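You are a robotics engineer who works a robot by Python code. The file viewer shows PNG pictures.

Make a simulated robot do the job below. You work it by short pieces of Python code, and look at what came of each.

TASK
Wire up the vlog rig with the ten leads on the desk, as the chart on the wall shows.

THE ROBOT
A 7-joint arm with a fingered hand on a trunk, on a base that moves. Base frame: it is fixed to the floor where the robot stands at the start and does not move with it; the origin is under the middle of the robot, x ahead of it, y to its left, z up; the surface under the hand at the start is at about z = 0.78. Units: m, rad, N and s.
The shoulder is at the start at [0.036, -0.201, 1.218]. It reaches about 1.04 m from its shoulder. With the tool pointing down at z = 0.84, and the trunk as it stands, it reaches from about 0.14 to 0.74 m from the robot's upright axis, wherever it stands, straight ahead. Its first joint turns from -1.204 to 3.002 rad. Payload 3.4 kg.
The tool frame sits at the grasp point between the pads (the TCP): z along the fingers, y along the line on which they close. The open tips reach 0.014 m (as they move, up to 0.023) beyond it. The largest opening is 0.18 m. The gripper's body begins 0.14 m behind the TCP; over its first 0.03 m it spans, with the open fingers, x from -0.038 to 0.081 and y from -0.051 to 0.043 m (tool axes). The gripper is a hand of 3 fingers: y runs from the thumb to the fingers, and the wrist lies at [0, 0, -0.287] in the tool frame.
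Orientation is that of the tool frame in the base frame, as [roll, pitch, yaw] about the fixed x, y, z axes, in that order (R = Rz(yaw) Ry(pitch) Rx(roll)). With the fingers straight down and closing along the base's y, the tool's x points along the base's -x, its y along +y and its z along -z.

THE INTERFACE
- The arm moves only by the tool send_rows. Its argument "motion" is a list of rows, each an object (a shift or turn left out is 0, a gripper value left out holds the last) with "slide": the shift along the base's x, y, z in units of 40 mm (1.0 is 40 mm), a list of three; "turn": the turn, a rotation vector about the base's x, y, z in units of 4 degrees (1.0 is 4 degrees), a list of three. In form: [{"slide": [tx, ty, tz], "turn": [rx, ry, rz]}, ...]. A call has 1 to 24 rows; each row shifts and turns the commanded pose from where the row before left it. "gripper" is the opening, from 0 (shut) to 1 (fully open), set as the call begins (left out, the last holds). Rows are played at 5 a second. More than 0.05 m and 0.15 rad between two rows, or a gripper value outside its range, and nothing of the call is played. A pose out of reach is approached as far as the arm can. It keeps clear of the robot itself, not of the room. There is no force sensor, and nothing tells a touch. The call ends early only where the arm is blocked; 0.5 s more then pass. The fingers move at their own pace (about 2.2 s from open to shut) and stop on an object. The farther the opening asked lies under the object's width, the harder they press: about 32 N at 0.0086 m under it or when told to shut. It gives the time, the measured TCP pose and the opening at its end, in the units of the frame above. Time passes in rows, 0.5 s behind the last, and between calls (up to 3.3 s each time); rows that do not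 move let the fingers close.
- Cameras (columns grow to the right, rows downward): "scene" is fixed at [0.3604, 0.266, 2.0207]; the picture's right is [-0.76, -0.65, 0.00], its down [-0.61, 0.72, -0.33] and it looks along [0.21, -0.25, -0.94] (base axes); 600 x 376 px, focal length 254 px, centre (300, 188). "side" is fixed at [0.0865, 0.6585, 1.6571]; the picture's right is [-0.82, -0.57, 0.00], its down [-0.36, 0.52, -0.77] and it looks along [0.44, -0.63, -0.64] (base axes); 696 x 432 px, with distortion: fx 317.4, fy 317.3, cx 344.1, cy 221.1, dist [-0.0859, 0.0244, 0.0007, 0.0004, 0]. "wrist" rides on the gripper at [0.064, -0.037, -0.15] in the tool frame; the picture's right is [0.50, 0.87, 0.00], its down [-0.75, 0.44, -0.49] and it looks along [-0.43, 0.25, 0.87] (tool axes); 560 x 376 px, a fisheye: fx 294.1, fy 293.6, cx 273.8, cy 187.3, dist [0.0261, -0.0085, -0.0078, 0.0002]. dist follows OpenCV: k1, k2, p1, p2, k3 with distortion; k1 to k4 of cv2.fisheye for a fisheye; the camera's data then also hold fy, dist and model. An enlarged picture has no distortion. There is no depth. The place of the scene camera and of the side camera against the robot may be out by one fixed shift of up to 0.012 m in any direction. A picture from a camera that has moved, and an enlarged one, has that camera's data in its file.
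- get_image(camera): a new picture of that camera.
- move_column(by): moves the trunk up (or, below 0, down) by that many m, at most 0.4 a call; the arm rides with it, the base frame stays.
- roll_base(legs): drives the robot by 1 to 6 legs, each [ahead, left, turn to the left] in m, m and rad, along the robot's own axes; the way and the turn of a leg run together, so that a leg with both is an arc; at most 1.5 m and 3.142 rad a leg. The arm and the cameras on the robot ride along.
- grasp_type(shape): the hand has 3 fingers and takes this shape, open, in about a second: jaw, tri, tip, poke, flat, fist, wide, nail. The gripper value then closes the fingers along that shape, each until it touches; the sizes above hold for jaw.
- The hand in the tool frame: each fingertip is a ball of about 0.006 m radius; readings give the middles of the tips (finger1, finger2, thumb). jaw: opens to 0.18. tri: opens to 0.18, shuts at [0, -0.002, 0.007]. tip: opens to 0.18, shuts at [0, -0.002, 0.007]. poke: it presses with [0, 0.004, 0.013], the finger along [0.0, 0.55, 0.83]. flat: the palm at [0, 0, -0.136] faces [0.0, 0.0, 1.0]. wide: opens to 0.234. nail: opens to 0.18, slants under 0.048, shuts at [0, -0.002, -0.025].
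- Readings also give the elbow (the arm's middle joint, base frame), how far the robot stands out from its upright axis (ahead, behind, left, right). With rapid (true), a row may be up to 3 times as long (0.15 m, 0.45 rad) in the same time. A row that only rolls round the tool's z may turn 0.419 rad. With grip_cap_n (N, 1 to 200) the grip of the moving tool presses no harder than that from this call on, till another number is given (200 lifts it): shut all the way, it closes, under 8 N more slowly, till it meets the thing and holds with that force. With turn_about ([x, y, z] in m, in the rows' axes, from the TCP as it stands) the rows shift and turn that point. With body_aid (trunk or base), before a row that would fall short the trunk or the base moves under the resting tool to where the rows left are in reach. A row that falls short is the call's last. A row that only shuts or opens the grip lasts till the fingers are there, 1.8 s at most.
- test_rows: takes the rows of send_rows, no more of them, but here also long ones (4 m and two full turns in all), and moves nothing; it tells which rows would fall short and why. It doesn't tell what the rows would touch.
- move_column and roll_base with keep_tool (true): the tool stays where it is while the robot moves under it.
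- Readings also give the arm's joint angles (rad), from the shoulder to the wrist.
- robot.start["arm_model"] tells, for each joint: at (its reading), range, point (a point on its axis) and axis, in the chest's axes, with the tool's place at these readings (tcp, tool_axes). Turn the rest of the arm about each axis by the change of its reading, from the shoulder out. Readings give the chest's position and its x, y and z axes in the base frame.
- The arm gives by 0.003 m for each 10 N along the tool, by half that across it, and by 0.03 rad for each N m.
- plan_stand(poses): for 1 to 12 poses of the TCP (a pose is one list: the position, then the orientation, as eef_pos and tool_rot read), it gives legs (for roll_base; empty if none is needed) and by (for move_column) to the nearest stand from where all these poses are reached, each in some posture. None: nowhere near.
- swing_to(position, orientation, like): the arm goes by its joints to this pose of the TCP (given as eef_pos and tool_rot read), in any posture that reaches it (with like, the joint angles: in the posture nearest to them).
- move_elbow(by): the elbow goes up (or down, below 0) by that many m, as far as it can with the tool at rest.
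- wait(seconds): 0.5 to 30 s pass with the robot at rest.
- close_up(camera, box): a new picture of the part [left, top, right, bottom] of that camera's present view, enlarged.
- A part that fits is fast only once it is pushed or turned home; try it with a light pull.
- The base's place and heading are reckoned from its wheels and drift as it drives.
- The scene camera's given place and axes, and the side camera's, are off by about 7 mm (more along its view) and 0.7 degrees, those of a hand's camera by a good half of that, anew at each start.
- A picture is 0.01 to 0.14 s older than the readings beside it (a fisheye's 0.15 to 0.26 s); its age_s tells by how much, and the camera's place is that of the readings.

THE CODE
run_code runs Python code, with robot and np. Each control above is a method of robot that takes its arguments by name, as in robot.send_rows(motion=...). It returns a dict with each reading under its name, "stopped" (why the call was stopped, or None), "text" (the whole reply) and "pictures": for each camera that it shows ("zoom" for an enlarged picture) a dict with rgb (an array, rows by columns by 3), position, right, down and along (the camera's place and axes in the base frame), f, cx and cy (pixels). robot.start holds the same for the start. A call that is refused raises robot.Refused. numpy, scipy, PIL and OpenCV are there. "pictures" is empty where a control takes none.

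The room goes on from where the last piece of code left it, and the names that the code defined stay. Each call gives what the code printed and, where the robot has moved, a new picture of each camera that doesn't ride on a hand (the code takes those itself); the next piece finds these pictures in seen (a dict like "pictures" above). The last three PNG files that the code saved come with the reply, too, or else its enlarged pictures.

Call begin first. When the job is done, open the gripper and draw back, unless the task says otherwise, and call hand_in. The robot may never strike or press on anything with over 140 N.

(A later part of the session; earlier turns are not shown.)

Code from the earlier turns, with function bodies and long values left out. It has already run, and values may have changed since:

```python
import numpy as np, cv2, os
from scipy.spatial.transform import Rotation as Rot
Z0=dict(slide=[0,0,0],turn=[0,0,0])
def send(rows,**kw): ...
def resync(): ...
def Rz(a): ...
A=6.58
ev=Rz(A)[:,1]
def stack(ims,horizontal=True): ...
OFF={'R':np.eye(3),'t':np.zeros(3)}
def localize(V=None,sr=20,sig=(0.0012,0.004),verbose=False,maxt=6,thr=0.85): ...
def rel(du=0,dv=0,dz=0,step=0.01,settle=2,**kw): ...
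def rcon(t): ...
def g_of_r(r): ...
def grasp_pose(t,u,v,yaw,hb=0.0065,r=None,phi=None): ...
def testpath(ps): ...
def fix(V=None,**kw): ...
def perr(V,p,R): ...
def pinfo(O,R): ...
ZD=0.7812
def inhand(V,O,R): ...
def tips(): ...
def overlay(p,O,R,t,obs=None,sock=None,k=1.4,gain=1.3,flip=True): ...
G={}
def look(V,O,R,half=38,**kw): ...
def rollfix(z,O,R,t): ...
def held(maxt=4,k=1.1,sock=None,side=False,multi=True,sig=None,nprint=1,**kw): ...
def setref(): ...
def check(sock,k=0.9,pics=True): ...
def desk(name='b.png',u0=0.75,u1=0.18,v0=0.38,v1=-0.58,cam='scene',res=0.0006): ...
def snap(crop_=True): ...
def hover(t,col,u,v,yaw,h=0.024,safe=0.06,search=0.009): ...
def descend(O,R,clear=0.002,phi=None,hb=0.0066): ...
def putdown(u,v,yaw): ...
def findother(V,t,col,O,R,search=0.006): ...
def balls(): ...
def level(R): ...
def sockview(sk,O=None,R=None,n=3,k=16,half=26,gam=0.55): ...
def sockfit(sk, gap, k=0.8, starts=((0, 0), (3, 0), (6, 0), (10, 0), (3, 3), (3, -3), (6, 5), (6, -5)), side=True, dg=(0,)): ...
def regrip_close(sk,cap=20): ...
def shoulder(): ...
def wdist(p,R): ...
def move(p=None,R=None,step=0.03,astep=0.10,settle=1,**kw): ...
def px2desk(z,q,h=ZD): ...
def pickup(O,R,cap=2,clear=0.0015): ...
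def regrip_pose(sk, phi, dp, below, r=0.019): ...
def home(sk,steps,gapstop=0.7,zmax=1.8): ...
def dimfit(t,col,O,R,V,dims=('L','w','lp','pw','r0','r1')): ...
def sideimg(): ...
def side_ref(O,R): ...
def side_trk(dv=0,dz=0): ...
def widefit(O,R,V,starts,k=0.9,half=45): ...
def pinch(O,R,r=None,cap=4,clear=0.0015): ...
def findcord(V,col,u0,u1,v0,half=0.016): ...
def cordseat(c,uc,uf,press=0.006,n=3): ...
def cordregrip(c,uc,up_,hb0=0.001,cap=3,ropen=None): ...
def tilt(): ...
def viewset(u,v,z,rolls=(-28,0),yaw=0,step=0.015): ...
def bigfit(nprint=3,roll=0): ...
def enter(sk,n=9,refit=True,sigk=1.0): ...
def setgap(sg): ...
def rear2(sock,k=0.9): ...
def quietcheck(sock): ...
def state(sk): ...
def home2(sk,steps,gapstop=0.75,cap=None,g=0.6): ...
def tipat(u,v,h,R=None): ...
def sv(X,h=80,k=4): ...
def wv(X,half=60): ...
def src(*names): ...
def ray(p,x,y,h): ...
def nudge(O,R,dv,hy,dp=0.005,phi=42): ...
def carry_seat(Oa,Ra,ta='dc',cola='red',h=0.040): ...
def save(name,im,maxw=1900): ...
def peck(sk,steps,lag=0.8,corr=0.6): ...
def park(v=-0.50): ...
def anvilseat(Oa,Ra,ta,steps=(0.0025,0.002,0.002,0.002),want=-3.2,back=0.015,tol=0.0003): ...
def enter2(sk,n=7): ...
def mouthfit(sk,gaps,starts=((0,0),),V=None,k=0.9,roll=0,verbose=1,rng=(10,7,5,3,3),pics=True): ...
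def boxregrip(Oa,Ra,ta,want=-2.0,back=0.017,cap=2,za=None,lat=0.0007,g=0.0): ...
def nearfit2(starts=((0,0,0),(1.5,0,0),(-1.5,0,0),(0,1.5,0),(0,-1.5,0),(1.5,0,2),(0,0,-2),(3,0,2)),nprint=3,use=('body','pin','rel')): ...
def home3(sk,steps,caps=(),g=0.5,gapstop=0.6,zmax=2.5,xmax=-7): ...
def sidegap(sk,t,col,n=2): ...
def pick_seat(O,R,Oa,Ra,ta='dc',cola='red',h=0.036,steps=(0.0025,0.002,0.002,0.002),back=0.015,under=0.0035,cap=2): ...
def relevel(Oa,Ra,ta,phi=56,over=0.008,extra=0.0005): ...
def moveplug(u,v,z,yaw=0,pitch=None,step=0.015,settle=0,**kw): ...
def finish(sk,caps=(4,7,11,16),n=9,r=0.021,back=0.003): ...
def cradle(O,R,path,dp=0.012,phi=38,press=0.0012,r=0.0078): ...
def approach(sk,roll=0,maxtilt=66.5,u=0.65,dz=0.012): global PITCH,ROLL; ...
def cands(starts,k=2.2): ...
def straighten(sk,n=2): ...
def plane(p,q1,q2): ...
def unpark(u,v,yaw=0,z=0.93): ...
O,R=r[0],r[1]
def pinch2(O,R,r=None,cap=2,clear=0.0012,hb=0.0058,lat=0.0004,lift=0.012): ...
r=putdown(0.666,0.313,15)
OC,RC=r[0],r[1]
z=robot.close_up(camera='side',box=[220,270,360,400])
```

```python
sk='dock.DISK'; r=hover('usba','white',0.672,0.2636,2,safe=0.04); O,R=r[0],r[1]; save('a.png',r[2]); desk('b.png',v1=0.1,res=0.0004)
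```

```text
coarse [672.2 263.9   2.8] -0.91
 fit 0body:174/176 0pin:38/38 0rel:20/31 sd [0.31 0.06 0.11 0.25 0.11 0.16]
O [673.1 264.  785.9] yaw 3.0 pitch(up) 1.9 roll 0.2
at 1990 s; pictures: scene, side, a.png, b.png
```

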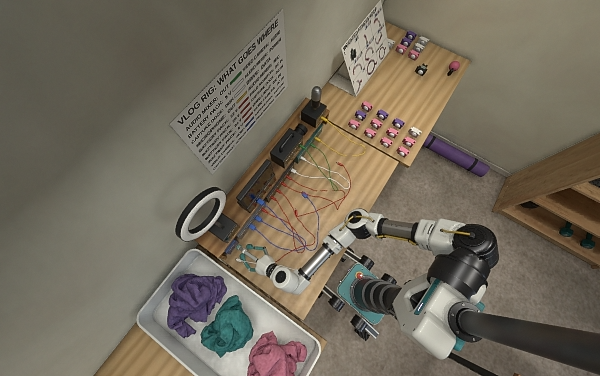

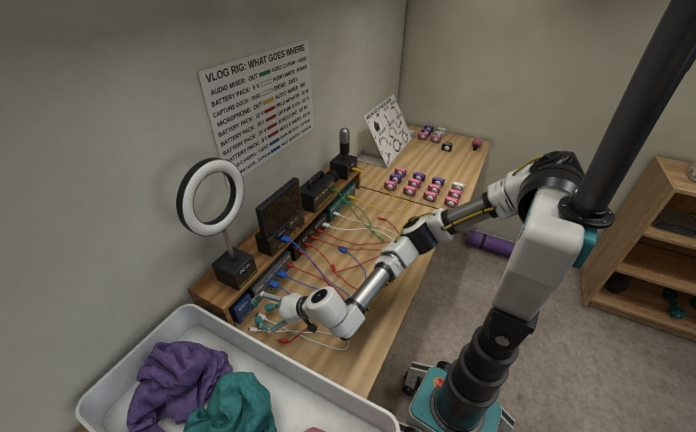

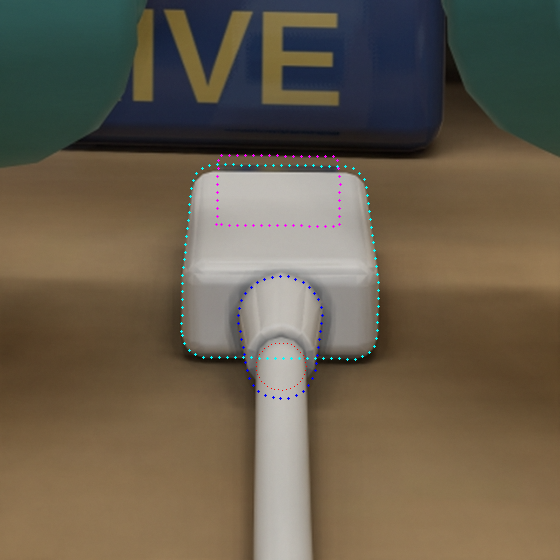

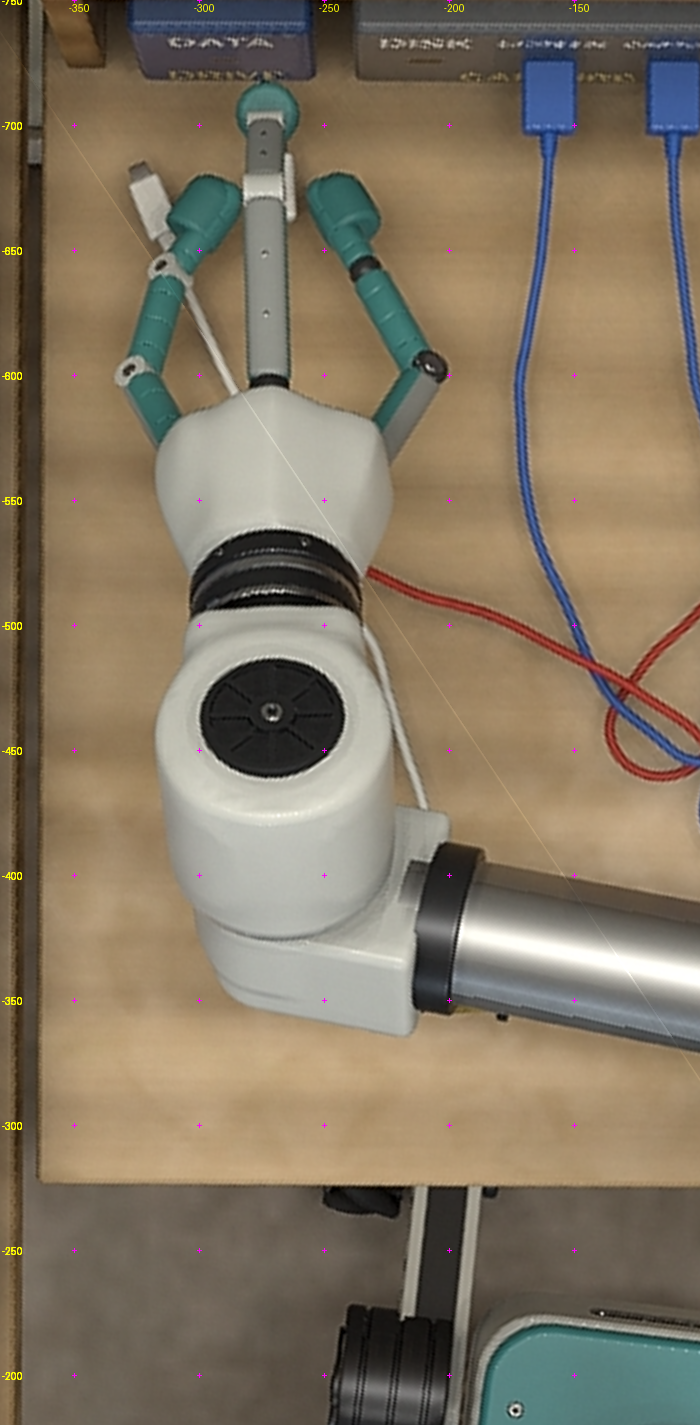

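```python
O[2]=ZD+0.0038
save('a.png',pinch2(O,R,lat=0.0002))
```

```text
servo [-0.17  0.45 -0.02] [-0.   -0.11 -0.13] 46
 servo [ 0.86 -0.06  0.75] [-0.01 -0.02 -0.18] 44
 servo [ 0.26 -0.38 -0.28] [-0.   -0.01 -0.19] 43
 down (array([ 0.34, -0.63,  0.33]), array([-0.02, -0.09,  0.26])) [18.  17.7 18.1]
 fit 0body:150/150 0rel:33/38 sd [0.35 0.05 0.07 0.23 0.12 0.13]
O [673.4 263.9 785. ] yaw 2.8 pitch(up) -0.1 roll 0.0
 fit 0body:91/91 0rel:34/39 sd [0.54 0.08 0.09 0.24 0.14 0.19]
balls in plug frame [[-19.8, 15.0, 2.8], [-9.6, -0.7, 18.0], [-18.7, -12.0, 1.8]]
[17.5 11.5 12.9] [ 0.14 -0.27 -1.07]
2000.5 sc 252 O [675.  265.5 798.6] yaw 2.7 pitch(up) 2.2 roll -1.4 [17.5 11.5 13.2] n 48
balls in plug frame [[-20.8, 15.0, 3.8], [-10.2, -1.2, 18.2], [-20.4, -12.2, 2.1]]
at 2001 s; pictures: scene, side, a.png
```

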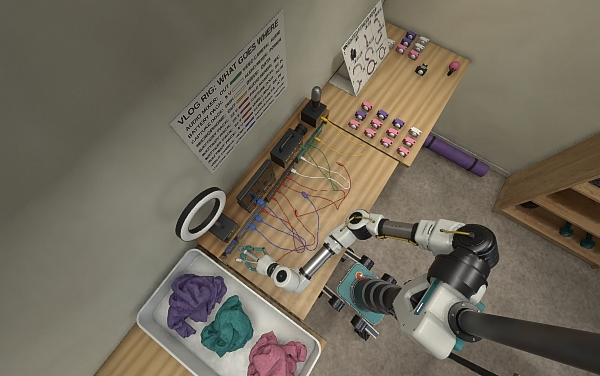

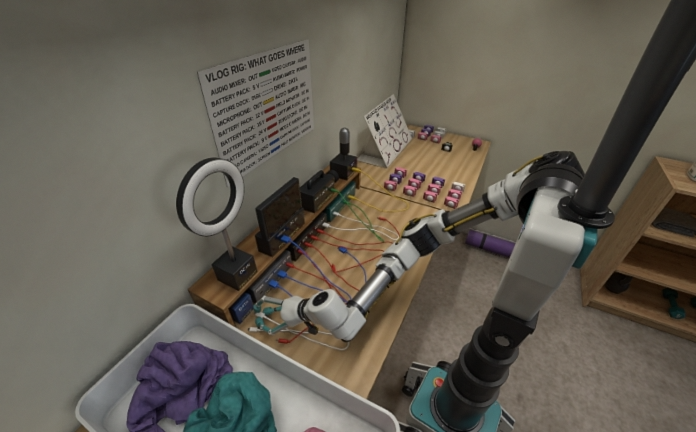

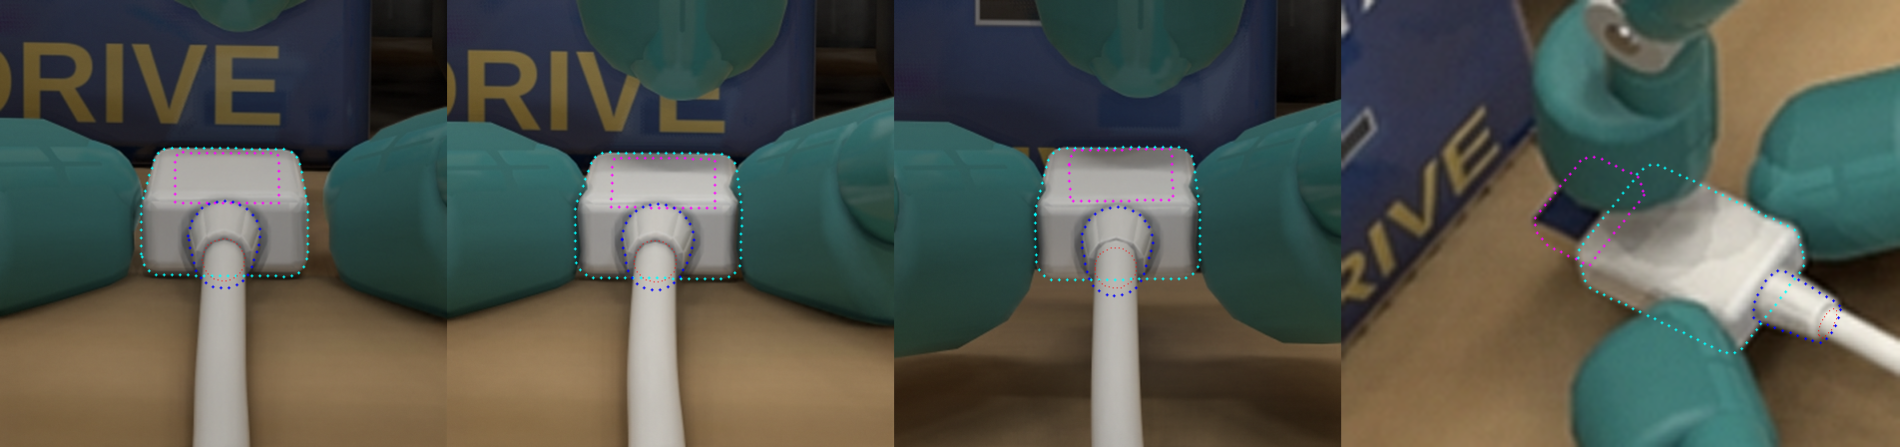

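```python
moveplug(0.668,0.280,ZD+0.026,8,step=0.006); moveplug(0.660,0.311,ZD+0.030,17,step=0.006,settle=3); print(tips())
c=held(side=True,k=0.8); balls()
Oa,Ra,a=findother(G['V'],'usbc','white',OC,RC,search=0.006); save('a.png',stack([c,cv2.resize(a,None,fx=0.8,fy=0.8)]))
```

```text
[17.5 11.5 13.2]
2003.5 sc 285 O [659.7 310.3 812.5] yaw 18.1 pitch(up) 4.2 roll -0.1 [17.5 11.5 13.2] n 31
balls in plug frame [[-20.4, 14.9, 3.8], [-9.1, -1.4, 17.3], [-20.6, -12.2, 2.1]]
 coarse [660.5 313.6  22.3] -0.67
 fit 0body:101/107 0rel:12/14 sd [0.5  0.19 0.19 0.66 0.23 0.16]
O [661.4 314.  784.6] yaw 22.6 pitch(up) -0.3 roll -0.2
at 2004 s; pictures: scene, side, a.png
```

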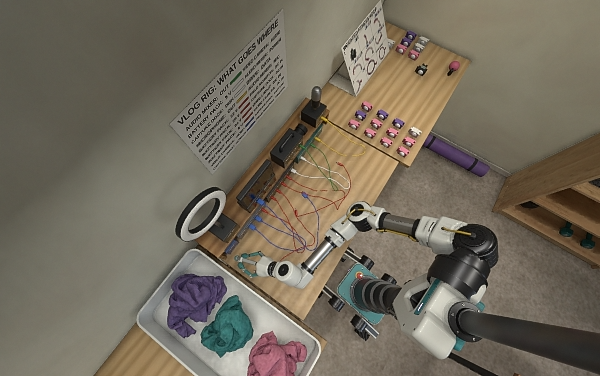

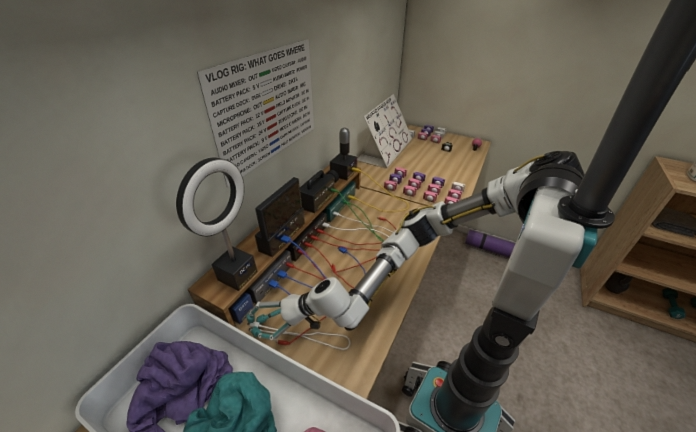

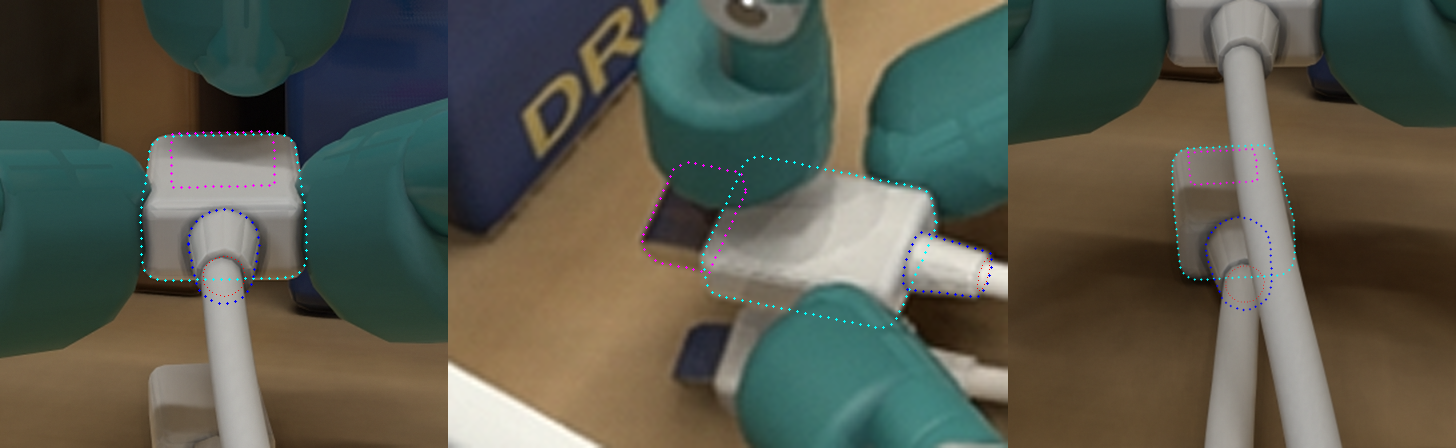

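```python
Oa[2]=ZD+0.0033
a=boxregrip(Oa,Rz(A+21),'usbc',want=-1.7,back=0.016,g=g_of_r(rcon('usba')-0.0038),lat=0.0005); save('a.png',a); print(tips())
```

```text
2006.8 sides [17.5 13.2] top 11.5 z [7.  6.4 7.7] 0.0152
 fit 0body:129/142 0rel:36/42 sd [0.29 0.12 0.09 0.28 0.14 0.12]
O [664.9 316.7 792.9] yaw 23.2 pitch(up) 0.1 roll -0.0
2008.0 sides [18.7 18.3] top 17.3 z [8.  6.5 7.8] 0.0218
 servo [-0.6  -0.08  1.57] [-0.07  0.39 -0.09] 17
 servo [-0.22 -0.22 -0.11] [0.   0.04 0.06] 16
2010.0 sides [17.3 18.3] top 17.7 z [7.6 8.  7.8] 0.0207
 fit 0body:58/60 0rel:17/37 sd [0.72 0.26 0.12 0.35 0.19 0.26]
O [665.6 316.8 792.9] yaw 22.8 pitch(up) -1.8 roll -0.4
balls in plug frame [[-20.8, 14.6, -1.5], [-10.9, 0.4, 14.7], [-20.3, -12.5, -1.4]]
2011.8 sides [16.1 14.6] top 11.6 z [6.6 5.9 6.7] 0.0187
[16.1 11.6 14.6]
at 2012 s; pictures: scene, side, a.png
```

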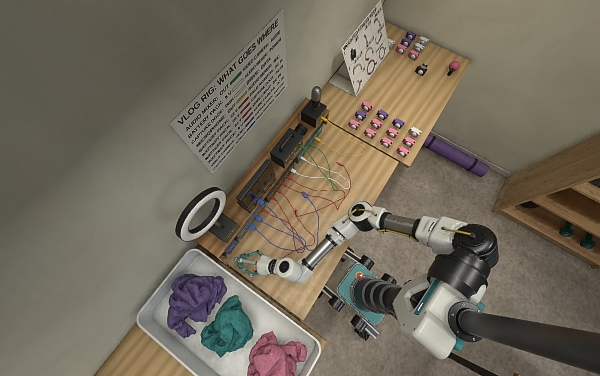

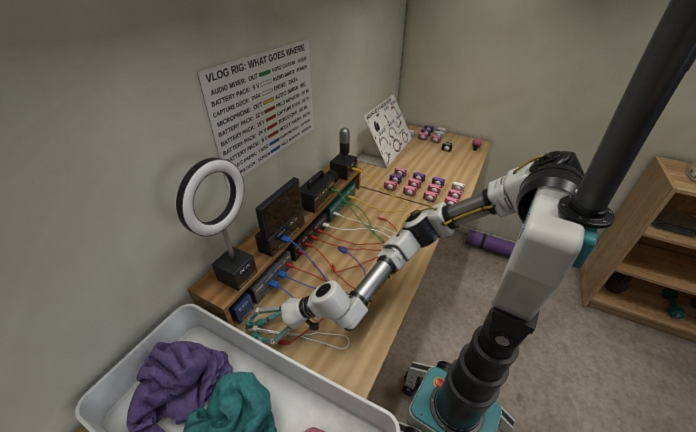

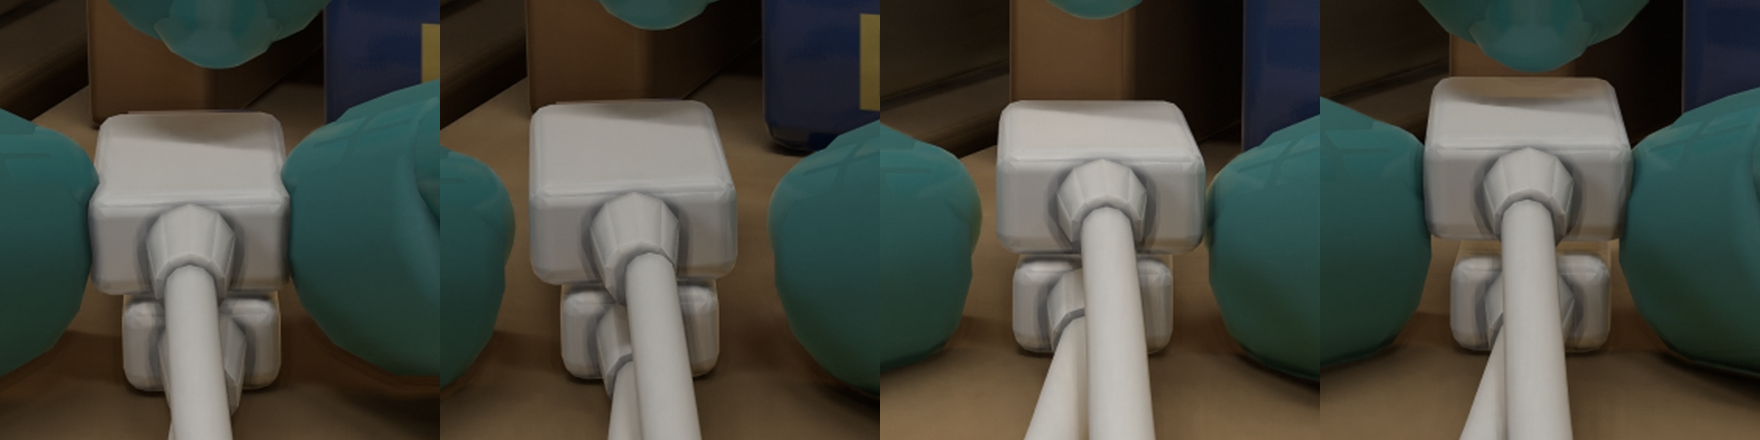

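```python
def relook(sig=(0.001,0.002,0.001,0.06,0.06,0.06),rng=(16,12,8,5,3,3)):
    V=fix(maxt=4); O,R,z1=look(V,G['O'],G['R'],sig=sig,rng=rng); G['H']=inhand(V,O,R); G['O'],G['R'],G['V']=O,R,V; print(pinfo(O,R)); balls(); return overlay(z1,O,R,G['t'],k=0.8,gain=1.0 if G['col']=='white' else 1.4)
rel(dz=-0.0025,step=0.001,settle=3); a=relook(); print(tips()); save('a.png',stack([a,snap()]))
```

```text
fit 0body:63/63 0rel:43/47 sd [0.43 0.2  0.08 0.36 0.16 0.16]
O [665.1 317.  792.8] yaw 23.9 pitch(up) -0.0 roll -0.0
balls in plug frame [[-18.7, 14.6, -2.6], [-9.8, 0.1, 13.1], [-20.0, -12.6, -2.7]]
[15.8 11.6 14.6]
2013.1 sides [15.8 14.6] top 11.6 z [7.5 5.9 6.7] 0.0184
at 2013 s; pictures: scene, side, a.png
```

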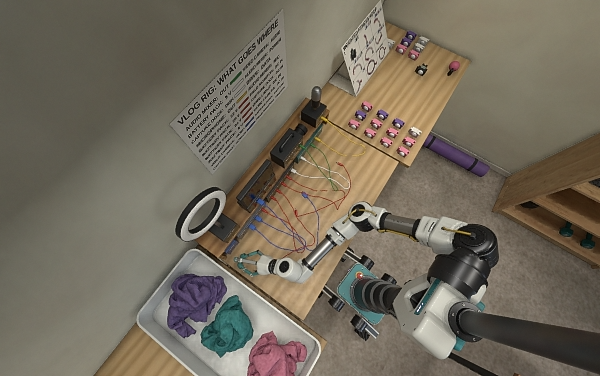

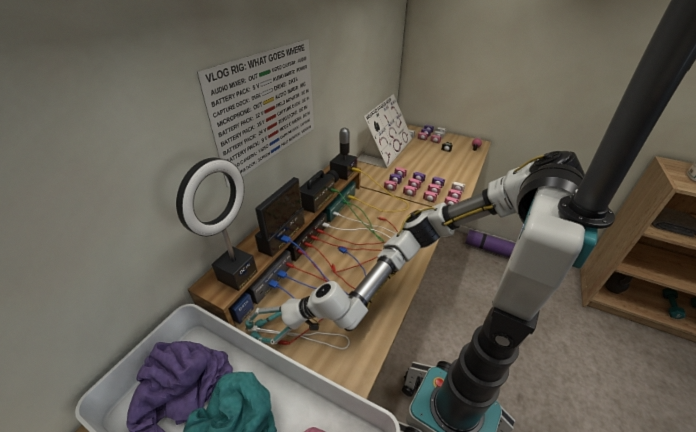

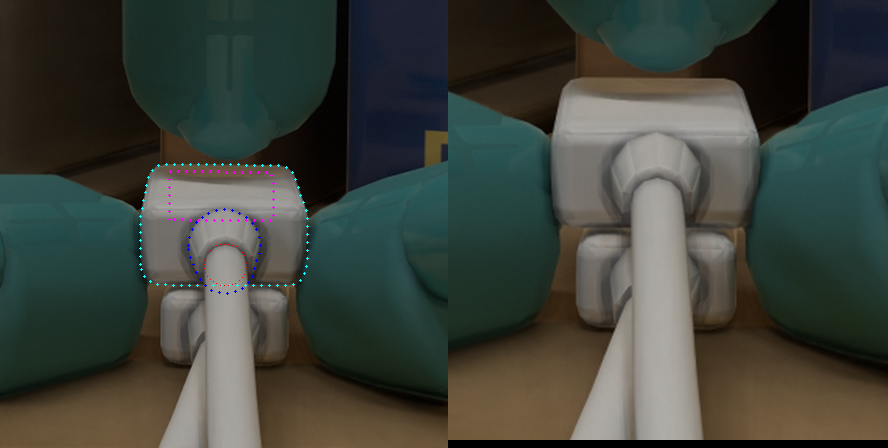

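```python
for c in (3,4): send([Z0]*3,grip_cap_n=c)
ims=[snap()]
for c in (3,4,5): send([Z0]*3,gripper=0.0,grip_cap_n=c)
ims.append(snap()); rel(dz=0.004,step=0.001,settle=2); ims.append(snap()); rel(dz=0.010,step=0.002,settle=2); ims.append(snap()); save('a.png',stack(ims))
c=held(side=True,k=0.9); balls(); save('b.png',c)
```

```text
2014.5 sides [14.4 14.2] top 7.9 z [6.3 4.8 6.9] 0.0159
2016.9 sides [15.4 14.2] top 7.0 z [6.9 5.1 6.9] 0.0159
2018.2 sides [15.  14.2] top 7.0 z [6.7 5.1 6.9] 0.0163
2019.8 sides [15.2 14.2] top 6.6 z [6.5 3.6 6.9] 0.0162
  roll weak 0.56
2019.8 sc 263 O [665.6 318.2 805.9] yaw 25.1 pitch(up) 4.1 roll -2.6 [15.2  6.6 14.2] n 20
balls in plug frame [[-20.6, 13.4, -1.5], [-14.3, -0.6, 10.8], [-20.7, -12.1, -2.3]]
at 2020 s; pictures: scene, side, a.png, b.png
```

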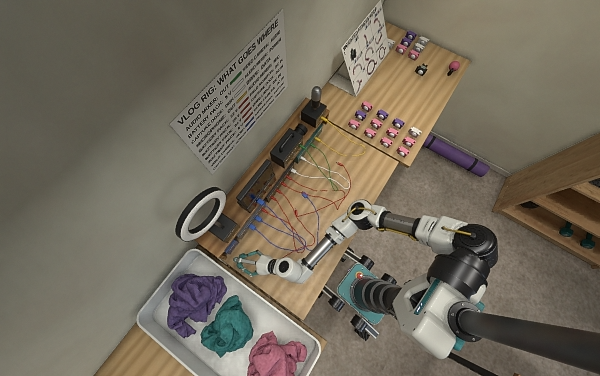

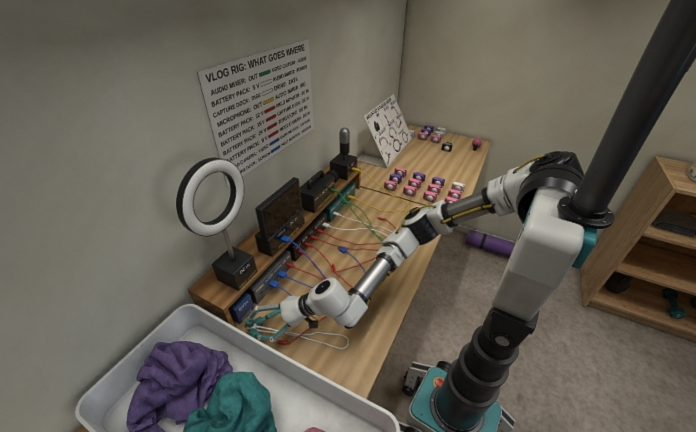

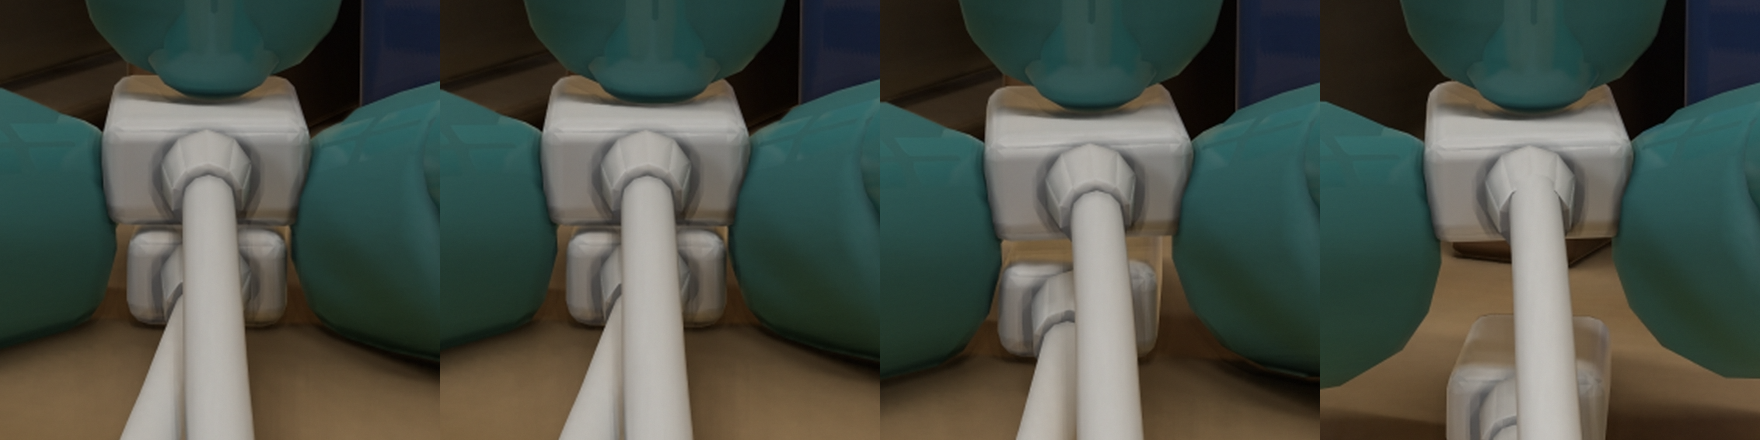

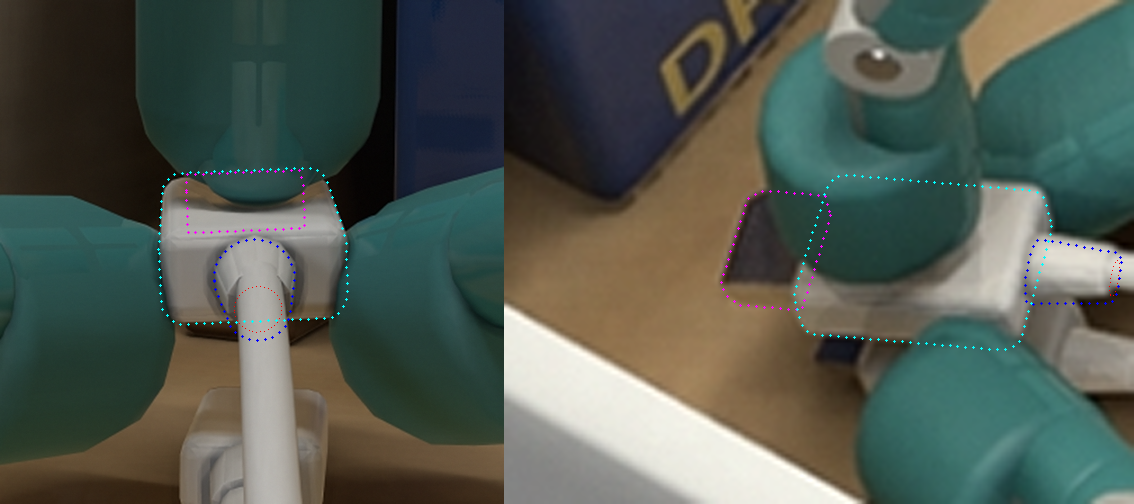

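```python
moveplug(0.66,0.28,0.82,20,step=0.008,settle=1); print(tips())
viewset(0.655,0.225,0.825,yaw=18,rolls=(-22,0),step=0.008); save('a.png',bigfit(nprint=5)); print(tips())
```

```text
[15.2  6.6 14.2]
n [40, 52]
 fit 0body:63/63 0rel:38/44 1body:0/1 1pin:38/38 2body:22/22 2pin:31/31 sd [0.09 0.05 0.07 0.3  0.15 0.16]
sc 425 O [654.9 225.3 823.5] yaw 16.9 pitch(up) -1.7 roll 1.6
sc 422 O [654.9 225.3 823.5] yaw 16.9 pitch(up) -1.7 roll 1.5
sc 420 O [654.9 225.3 823.5] yaw 16.9 pitch(up) -1.7 roll 1.5
sc 420 O [655.  225.3 823.4] yaw 16.8 pitch(up) -1.7 roll 1.6
sc 420 O [654.9 225.3 823.5] yaw 16.9 pitch(up) -1.7 roll 1.5
balls in plug frame [[-21.1, 13.4, -2.0], [-13.0, 1.0, 9.5], [-20.6, -12.1, -2.1]]
tilt 52.5
[15.2  6.6 14.2]
at 2027 s; pictures: scene, side, a.png
```

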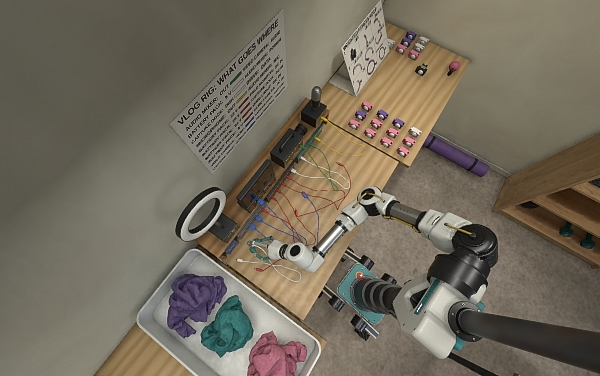

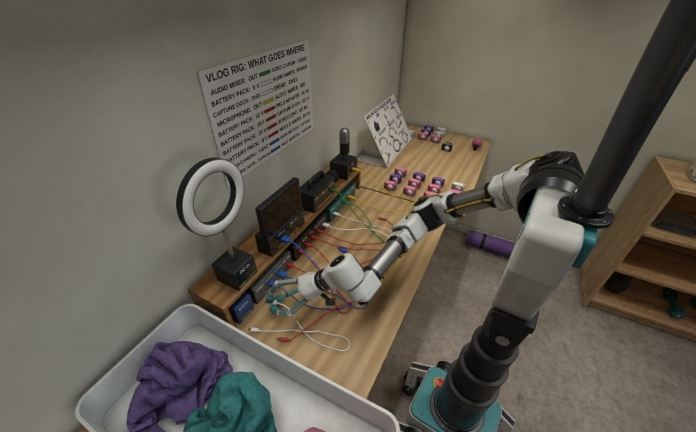

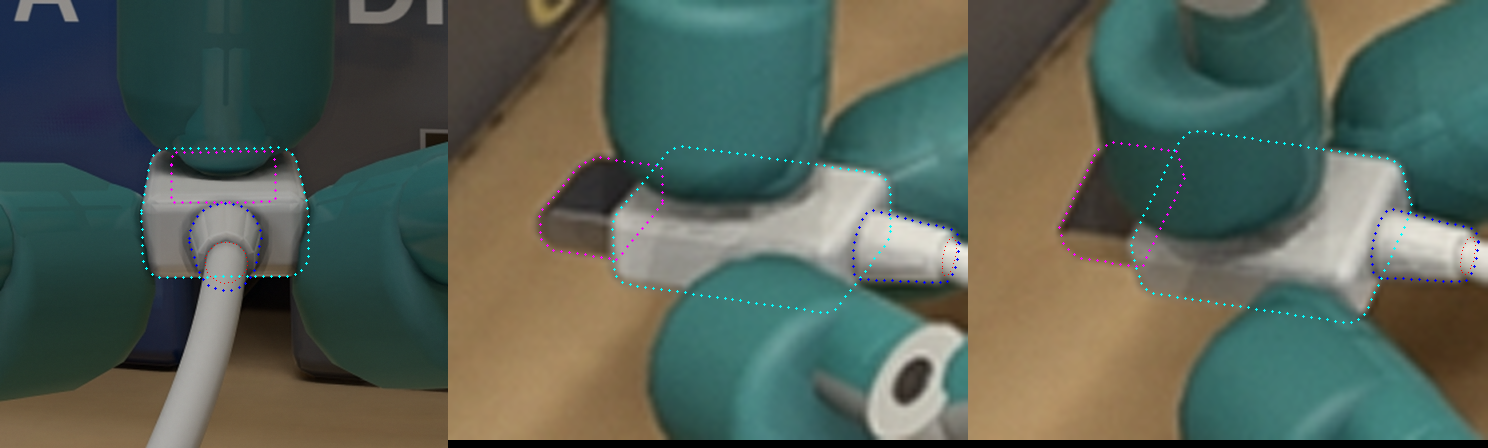

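```python
O1,R1=approach(sk,roll=0,u=0.66,dz=0.006); print(pinfo(O1,rollfix(G['z'],O1,R1,'usba')))
save('b.png',stack([overlay(G['z'],O1,R1,'usba',k=1.5,gain=1.0),overlay(G['zs'],O1,R1,'usba',k=7.5,flip=False,sock=sk)]))
```

```text
PITCH 0.0
2028.5 tip [-34.58   1.05   6.73] gap 43.5 ypr 0.6 0.1 0.0 rear shift left -0.22 up 0.09 (0.96) [15.2  7.  14.2] n 49
2030.5 tip [-12.41  -1.47   0.61] gap 21.4 ypr -0.4 0.1 0.0 rear shift left -0.27 up 0.03 (0.96) [15.2  6.7 14.2] n 47
2031.9 tip [-4.85  0.13 -0.86] gap 13.8 ypr -0.4 -0.0 0.2 rear shift left -0.39 up -0.05 (0.96) [13.8  7.1 14.2] n 44
2032.9 tip [-3.19 -0.08 -0.87] gap 12.2 ypr -0.4 -0.0 0.2 rear shift left -0.39 up -0.04 (0.96) [13.8  7.1 14.2] n 44
2033.6 tip [-1.98 -0.34 -0.8 ] gap 11.0 ypr -0.4 -0.0 0.2 rear shift left -0.39 up -0.04 (0.96) [13.8  7.1 14.2] n 46
2034.3 tip [-2.27  0.22 -0.11] gap 11.2 ypr -0.4 -0.0 0.2 rear shift left -0.43 up -0.16 (0.96) [14.5  6.  14.2] n 45
2034.3 tip [-2.28  0.22 -0.11] gap 11.2 ypr -0.4 -0.0 0.2 rear shift left -0.43 up -0.17 (0.96) [14.5  6.  14.2] n 45
sc 185 O [692.8 203.7 815.7] yaw 0.1 pitch(up) -0.1 roll 0.7 tip [-2.34  0.22 -0.28]
sc 179 O [692.8 203.7 815.7] yaw 0.1 pitch(up) -0.2 roll 0.7 tip [-2.39  0.21 -0.3 ]
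sc 179 O [692.8 203.7 815.7] yaw 0.1 pitch(up) -0.2 roll 0.6 tip [-2.38  0.22 -0.31]
O [692.8 203.7 815.7] yaw 0.1 pitch(up) -0.1 roll 0.0
at 2034 s; pictures: scene, side, a.png, b.png
```

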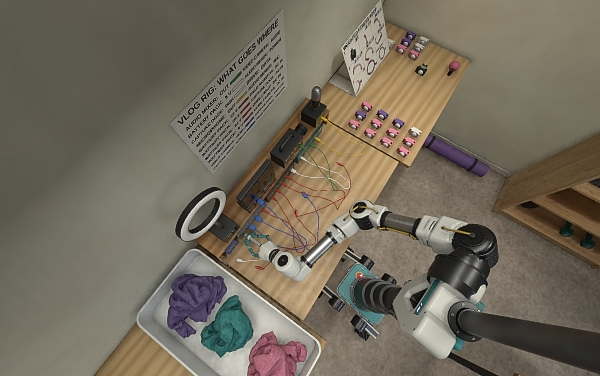

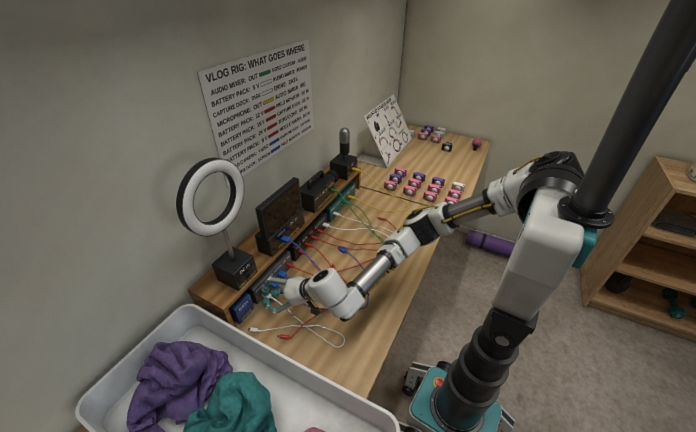

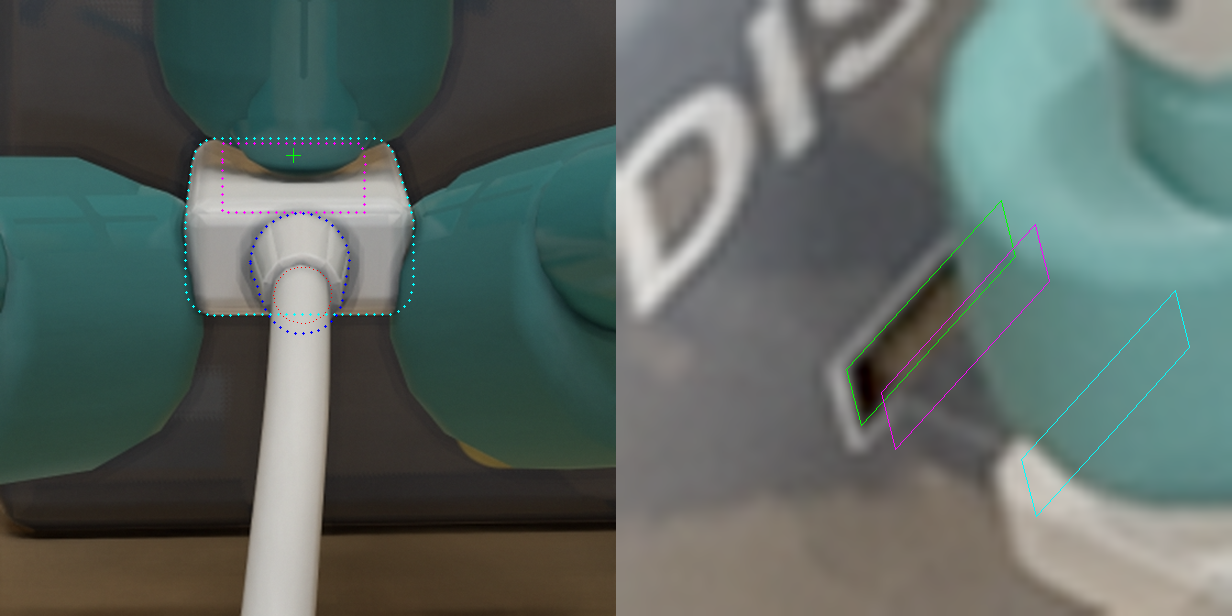

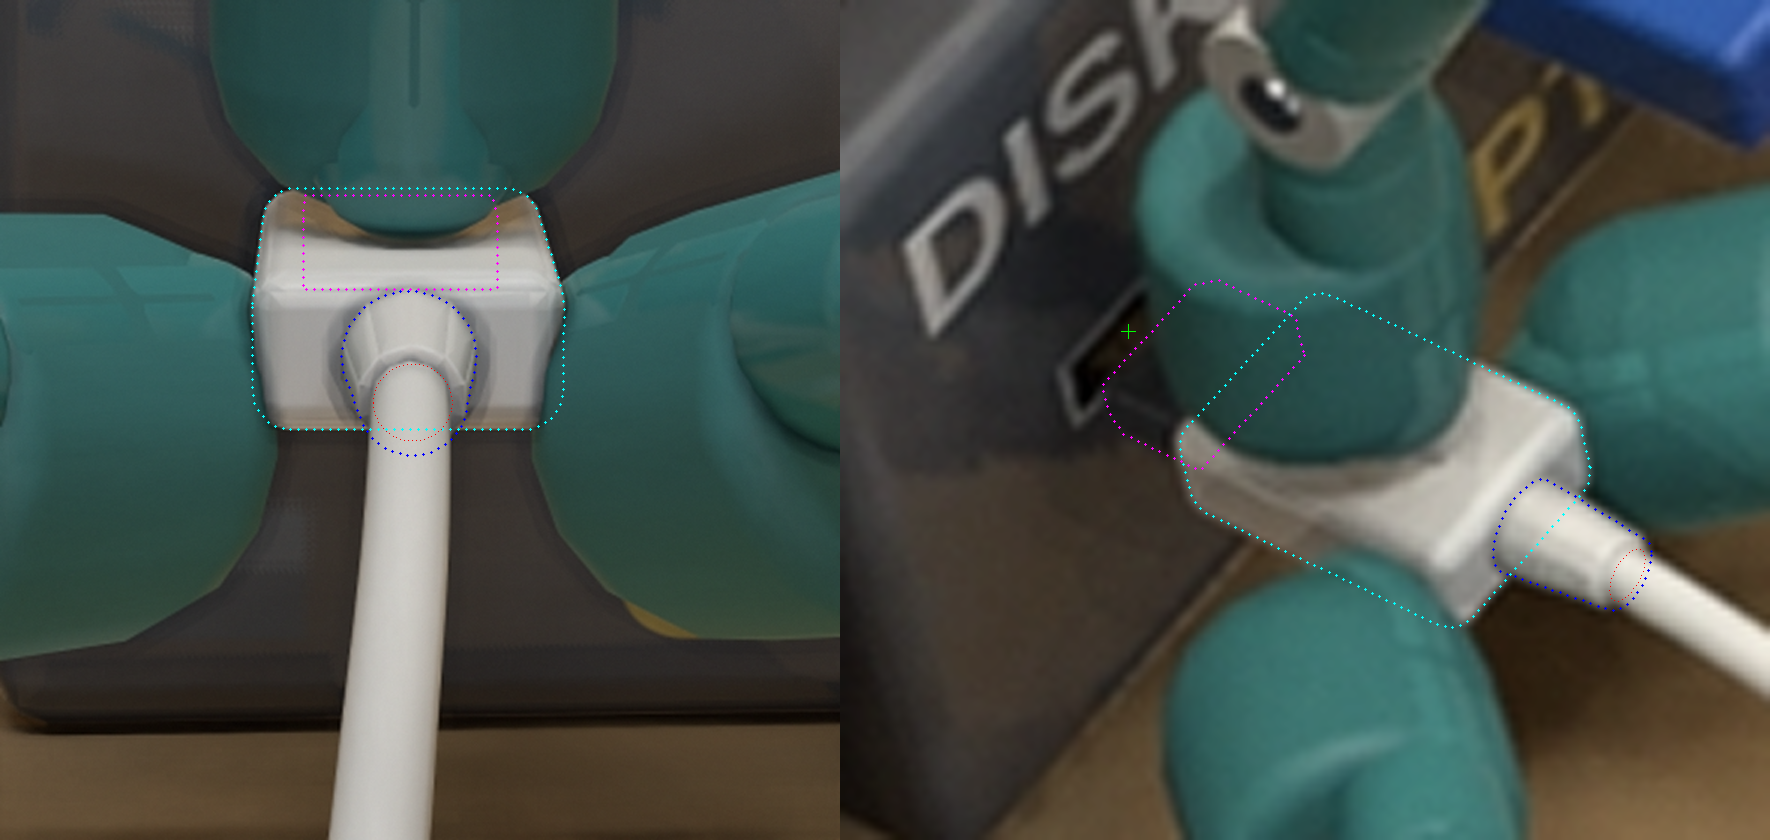

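```python
R1=Rz(A+0.1)@Rot.from_euler('yx',[0.1,0.3],degrees=True).as_matrix(); G['H']=inhand(G['V'],O1,R1); setref(); check(sk,pics=False)
a=enter2(sk); b=mouthfit(sk,(4,5,6,7,8)); save('a.png',a); save('b.png',b)
```

```text
2034.3 tip [-2.34  0.22 -0.28] gap 11.3 ypr 0.1 -0.1 0.3 rear shift left 0.00 up 0.00 (1.00) [14.5  6.  14.2] n 45
   SIDE gap 11.3 (moved 0.0, z 0.0) ncc 1.00
2035.2 tip [-0.61  0.24 -0.13] gap 9.6 ypr 0.1 -0.1 0.3 rear shift left -0.01 up -0.05 (0.99) [14.5  6.  14.2] n 45
   SIDE gap 9.9 (moved 1.5, z 0.3) ncc 1.00
2036.1 tip [-0.21  0.05  1.17] gap 9.2 ypr 0.1 -0.0 0.3 rear shift left -0.05 up 0.04 (0.99) [14.5  6.  14.2] n 46
   SIDE gap 9.5 (moved 1.8, z 1.6) ncc 0.99
2037.1 tip [ 0.52  0.21 -0.28] gap 8.4 ypr 0.1 -0.1 0.3 rear shift left -0.12 up -0.38 (0.99) [14.5  6.  14.2] n 45
   SIDE gap 9.1 (moved 2.2, z -0.3) ncc 0.99
2038.0 tip [ 1.34 -0.25 -0.46] gap 7.6 ypr 0.1 -0.1 0.3 rear shift left -0.26 up -0.70 (0.99) [14.5  6.  14.4] n 46
   SIDE gap 8.5 (moved 2.8, z -0.3) ncc 0.99
  blocked
balls in plug frame [[-20.2, 12.9, -2.3], [-15.2, 0.6, 10.6], [-20.0, -12.2, -2.1]]
2038.0 MOUTH sc 128 gap 8.2  ] yaw 1.3 pitch(up) 2.2 roll -0.2 rear [-0.6  -0.97] pads x -19.7 z -1.8 -1.9 top x -14.3
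at 2038 s; pictures: scene, side, a.png, b.png
```

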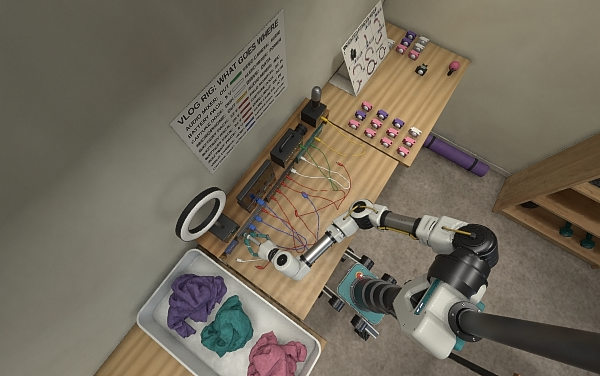

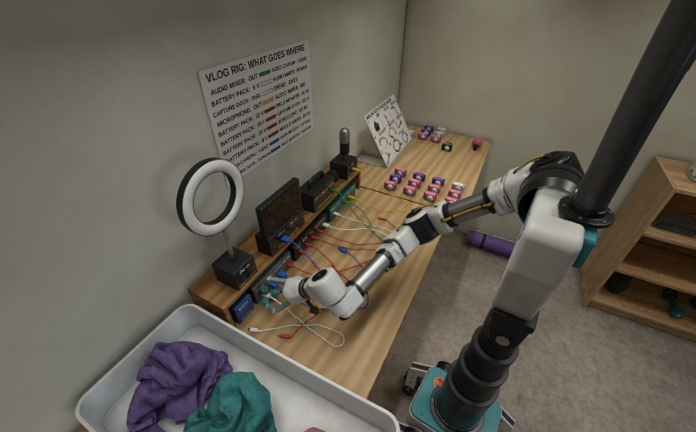

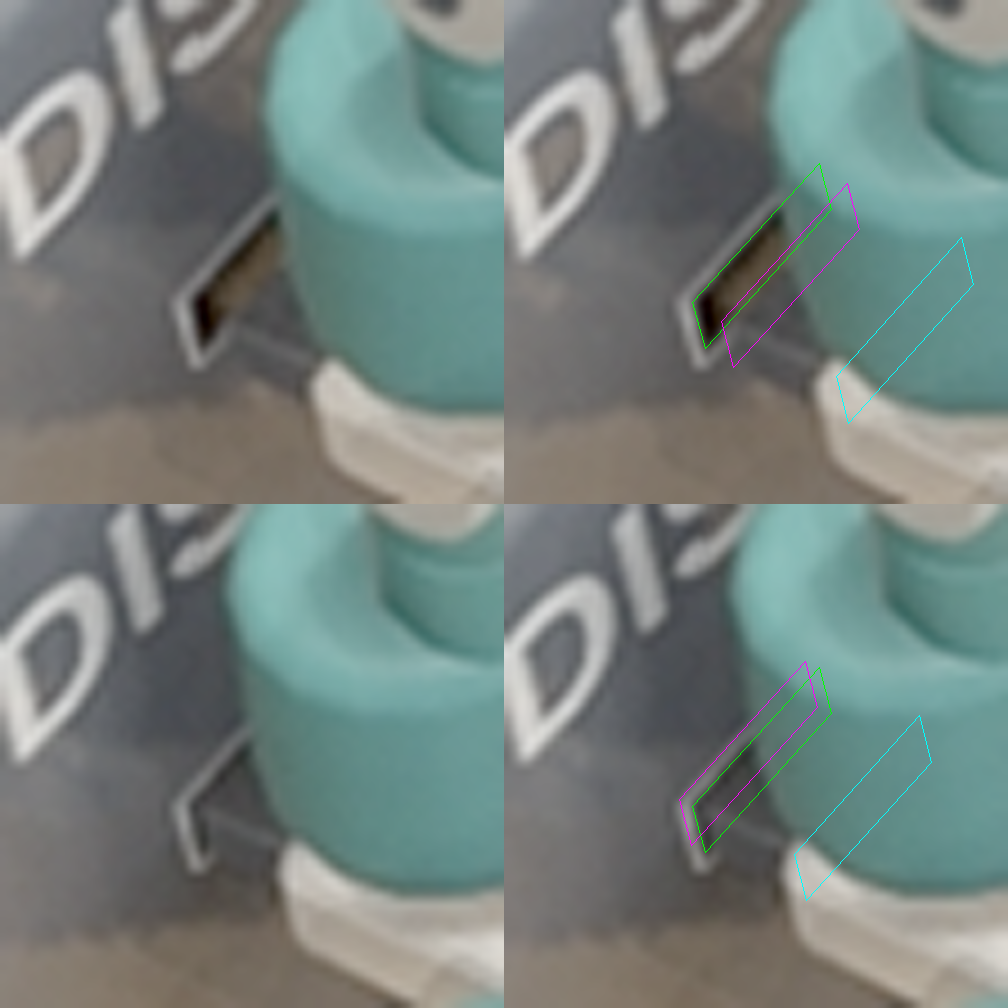

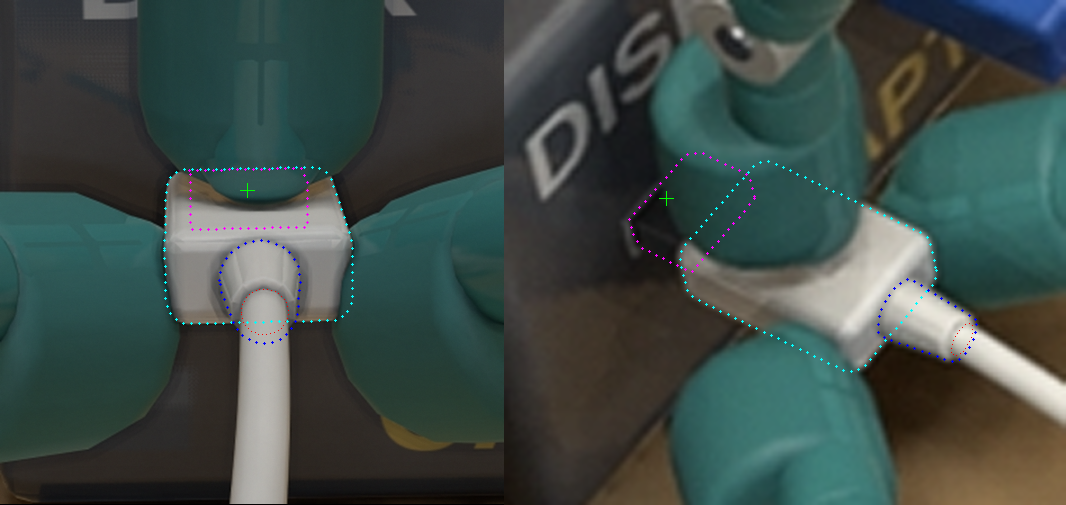

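```python
straighten(sk,n=2); im=home3(sk,[0.001,0.0015,0.0015],caps=(6,8,10)); save('a.png',im); save('b.png',sockview(sk,G['O'],G['R'],half=28,k=9))
```

```text
2038.8 MOUTH sc 148 gap 7.7 ] yaw 0.7 pitch(up) -0.0 roll -0.5 rear [-0.32  0.31] pads x -19.5 z -1.6 -1.8 top x -14.6
2041.2 MOUTH sc 69 gap 8.1  yaw -0.2 pitch(up) -5.4 roll -0.3 rear [0.11 2.42] pads x -19.6 z -1.1 -2.8 top x -15.5
2042.1 MOUTH sc 99 gap 7.0 ] yaw -0.9 pitch(up) -2.0 roll 0.1 rear [0.41 0.91] pads x -20.4 z -0.0 -1.5 top x -15.7
2043.0 MOUTH sc 127 gap 6.6  ] yaw 0.1 pitch(up) -0.1 roll 0.3 rear [-0.06  0.07] pads x -20.2 z -1.4 -0.9 top x -15.9
2044.2 MOUTH sc 116 gap 5.7  ] yaw -0.1 pitch(up) 0.0 roll 0.1 rear [ 0.05 -0.01] pads x -20.3 z -1.3 -0.9 top x -15.3
at 2044 s; pictures: scene, side, a.png, b.png
```

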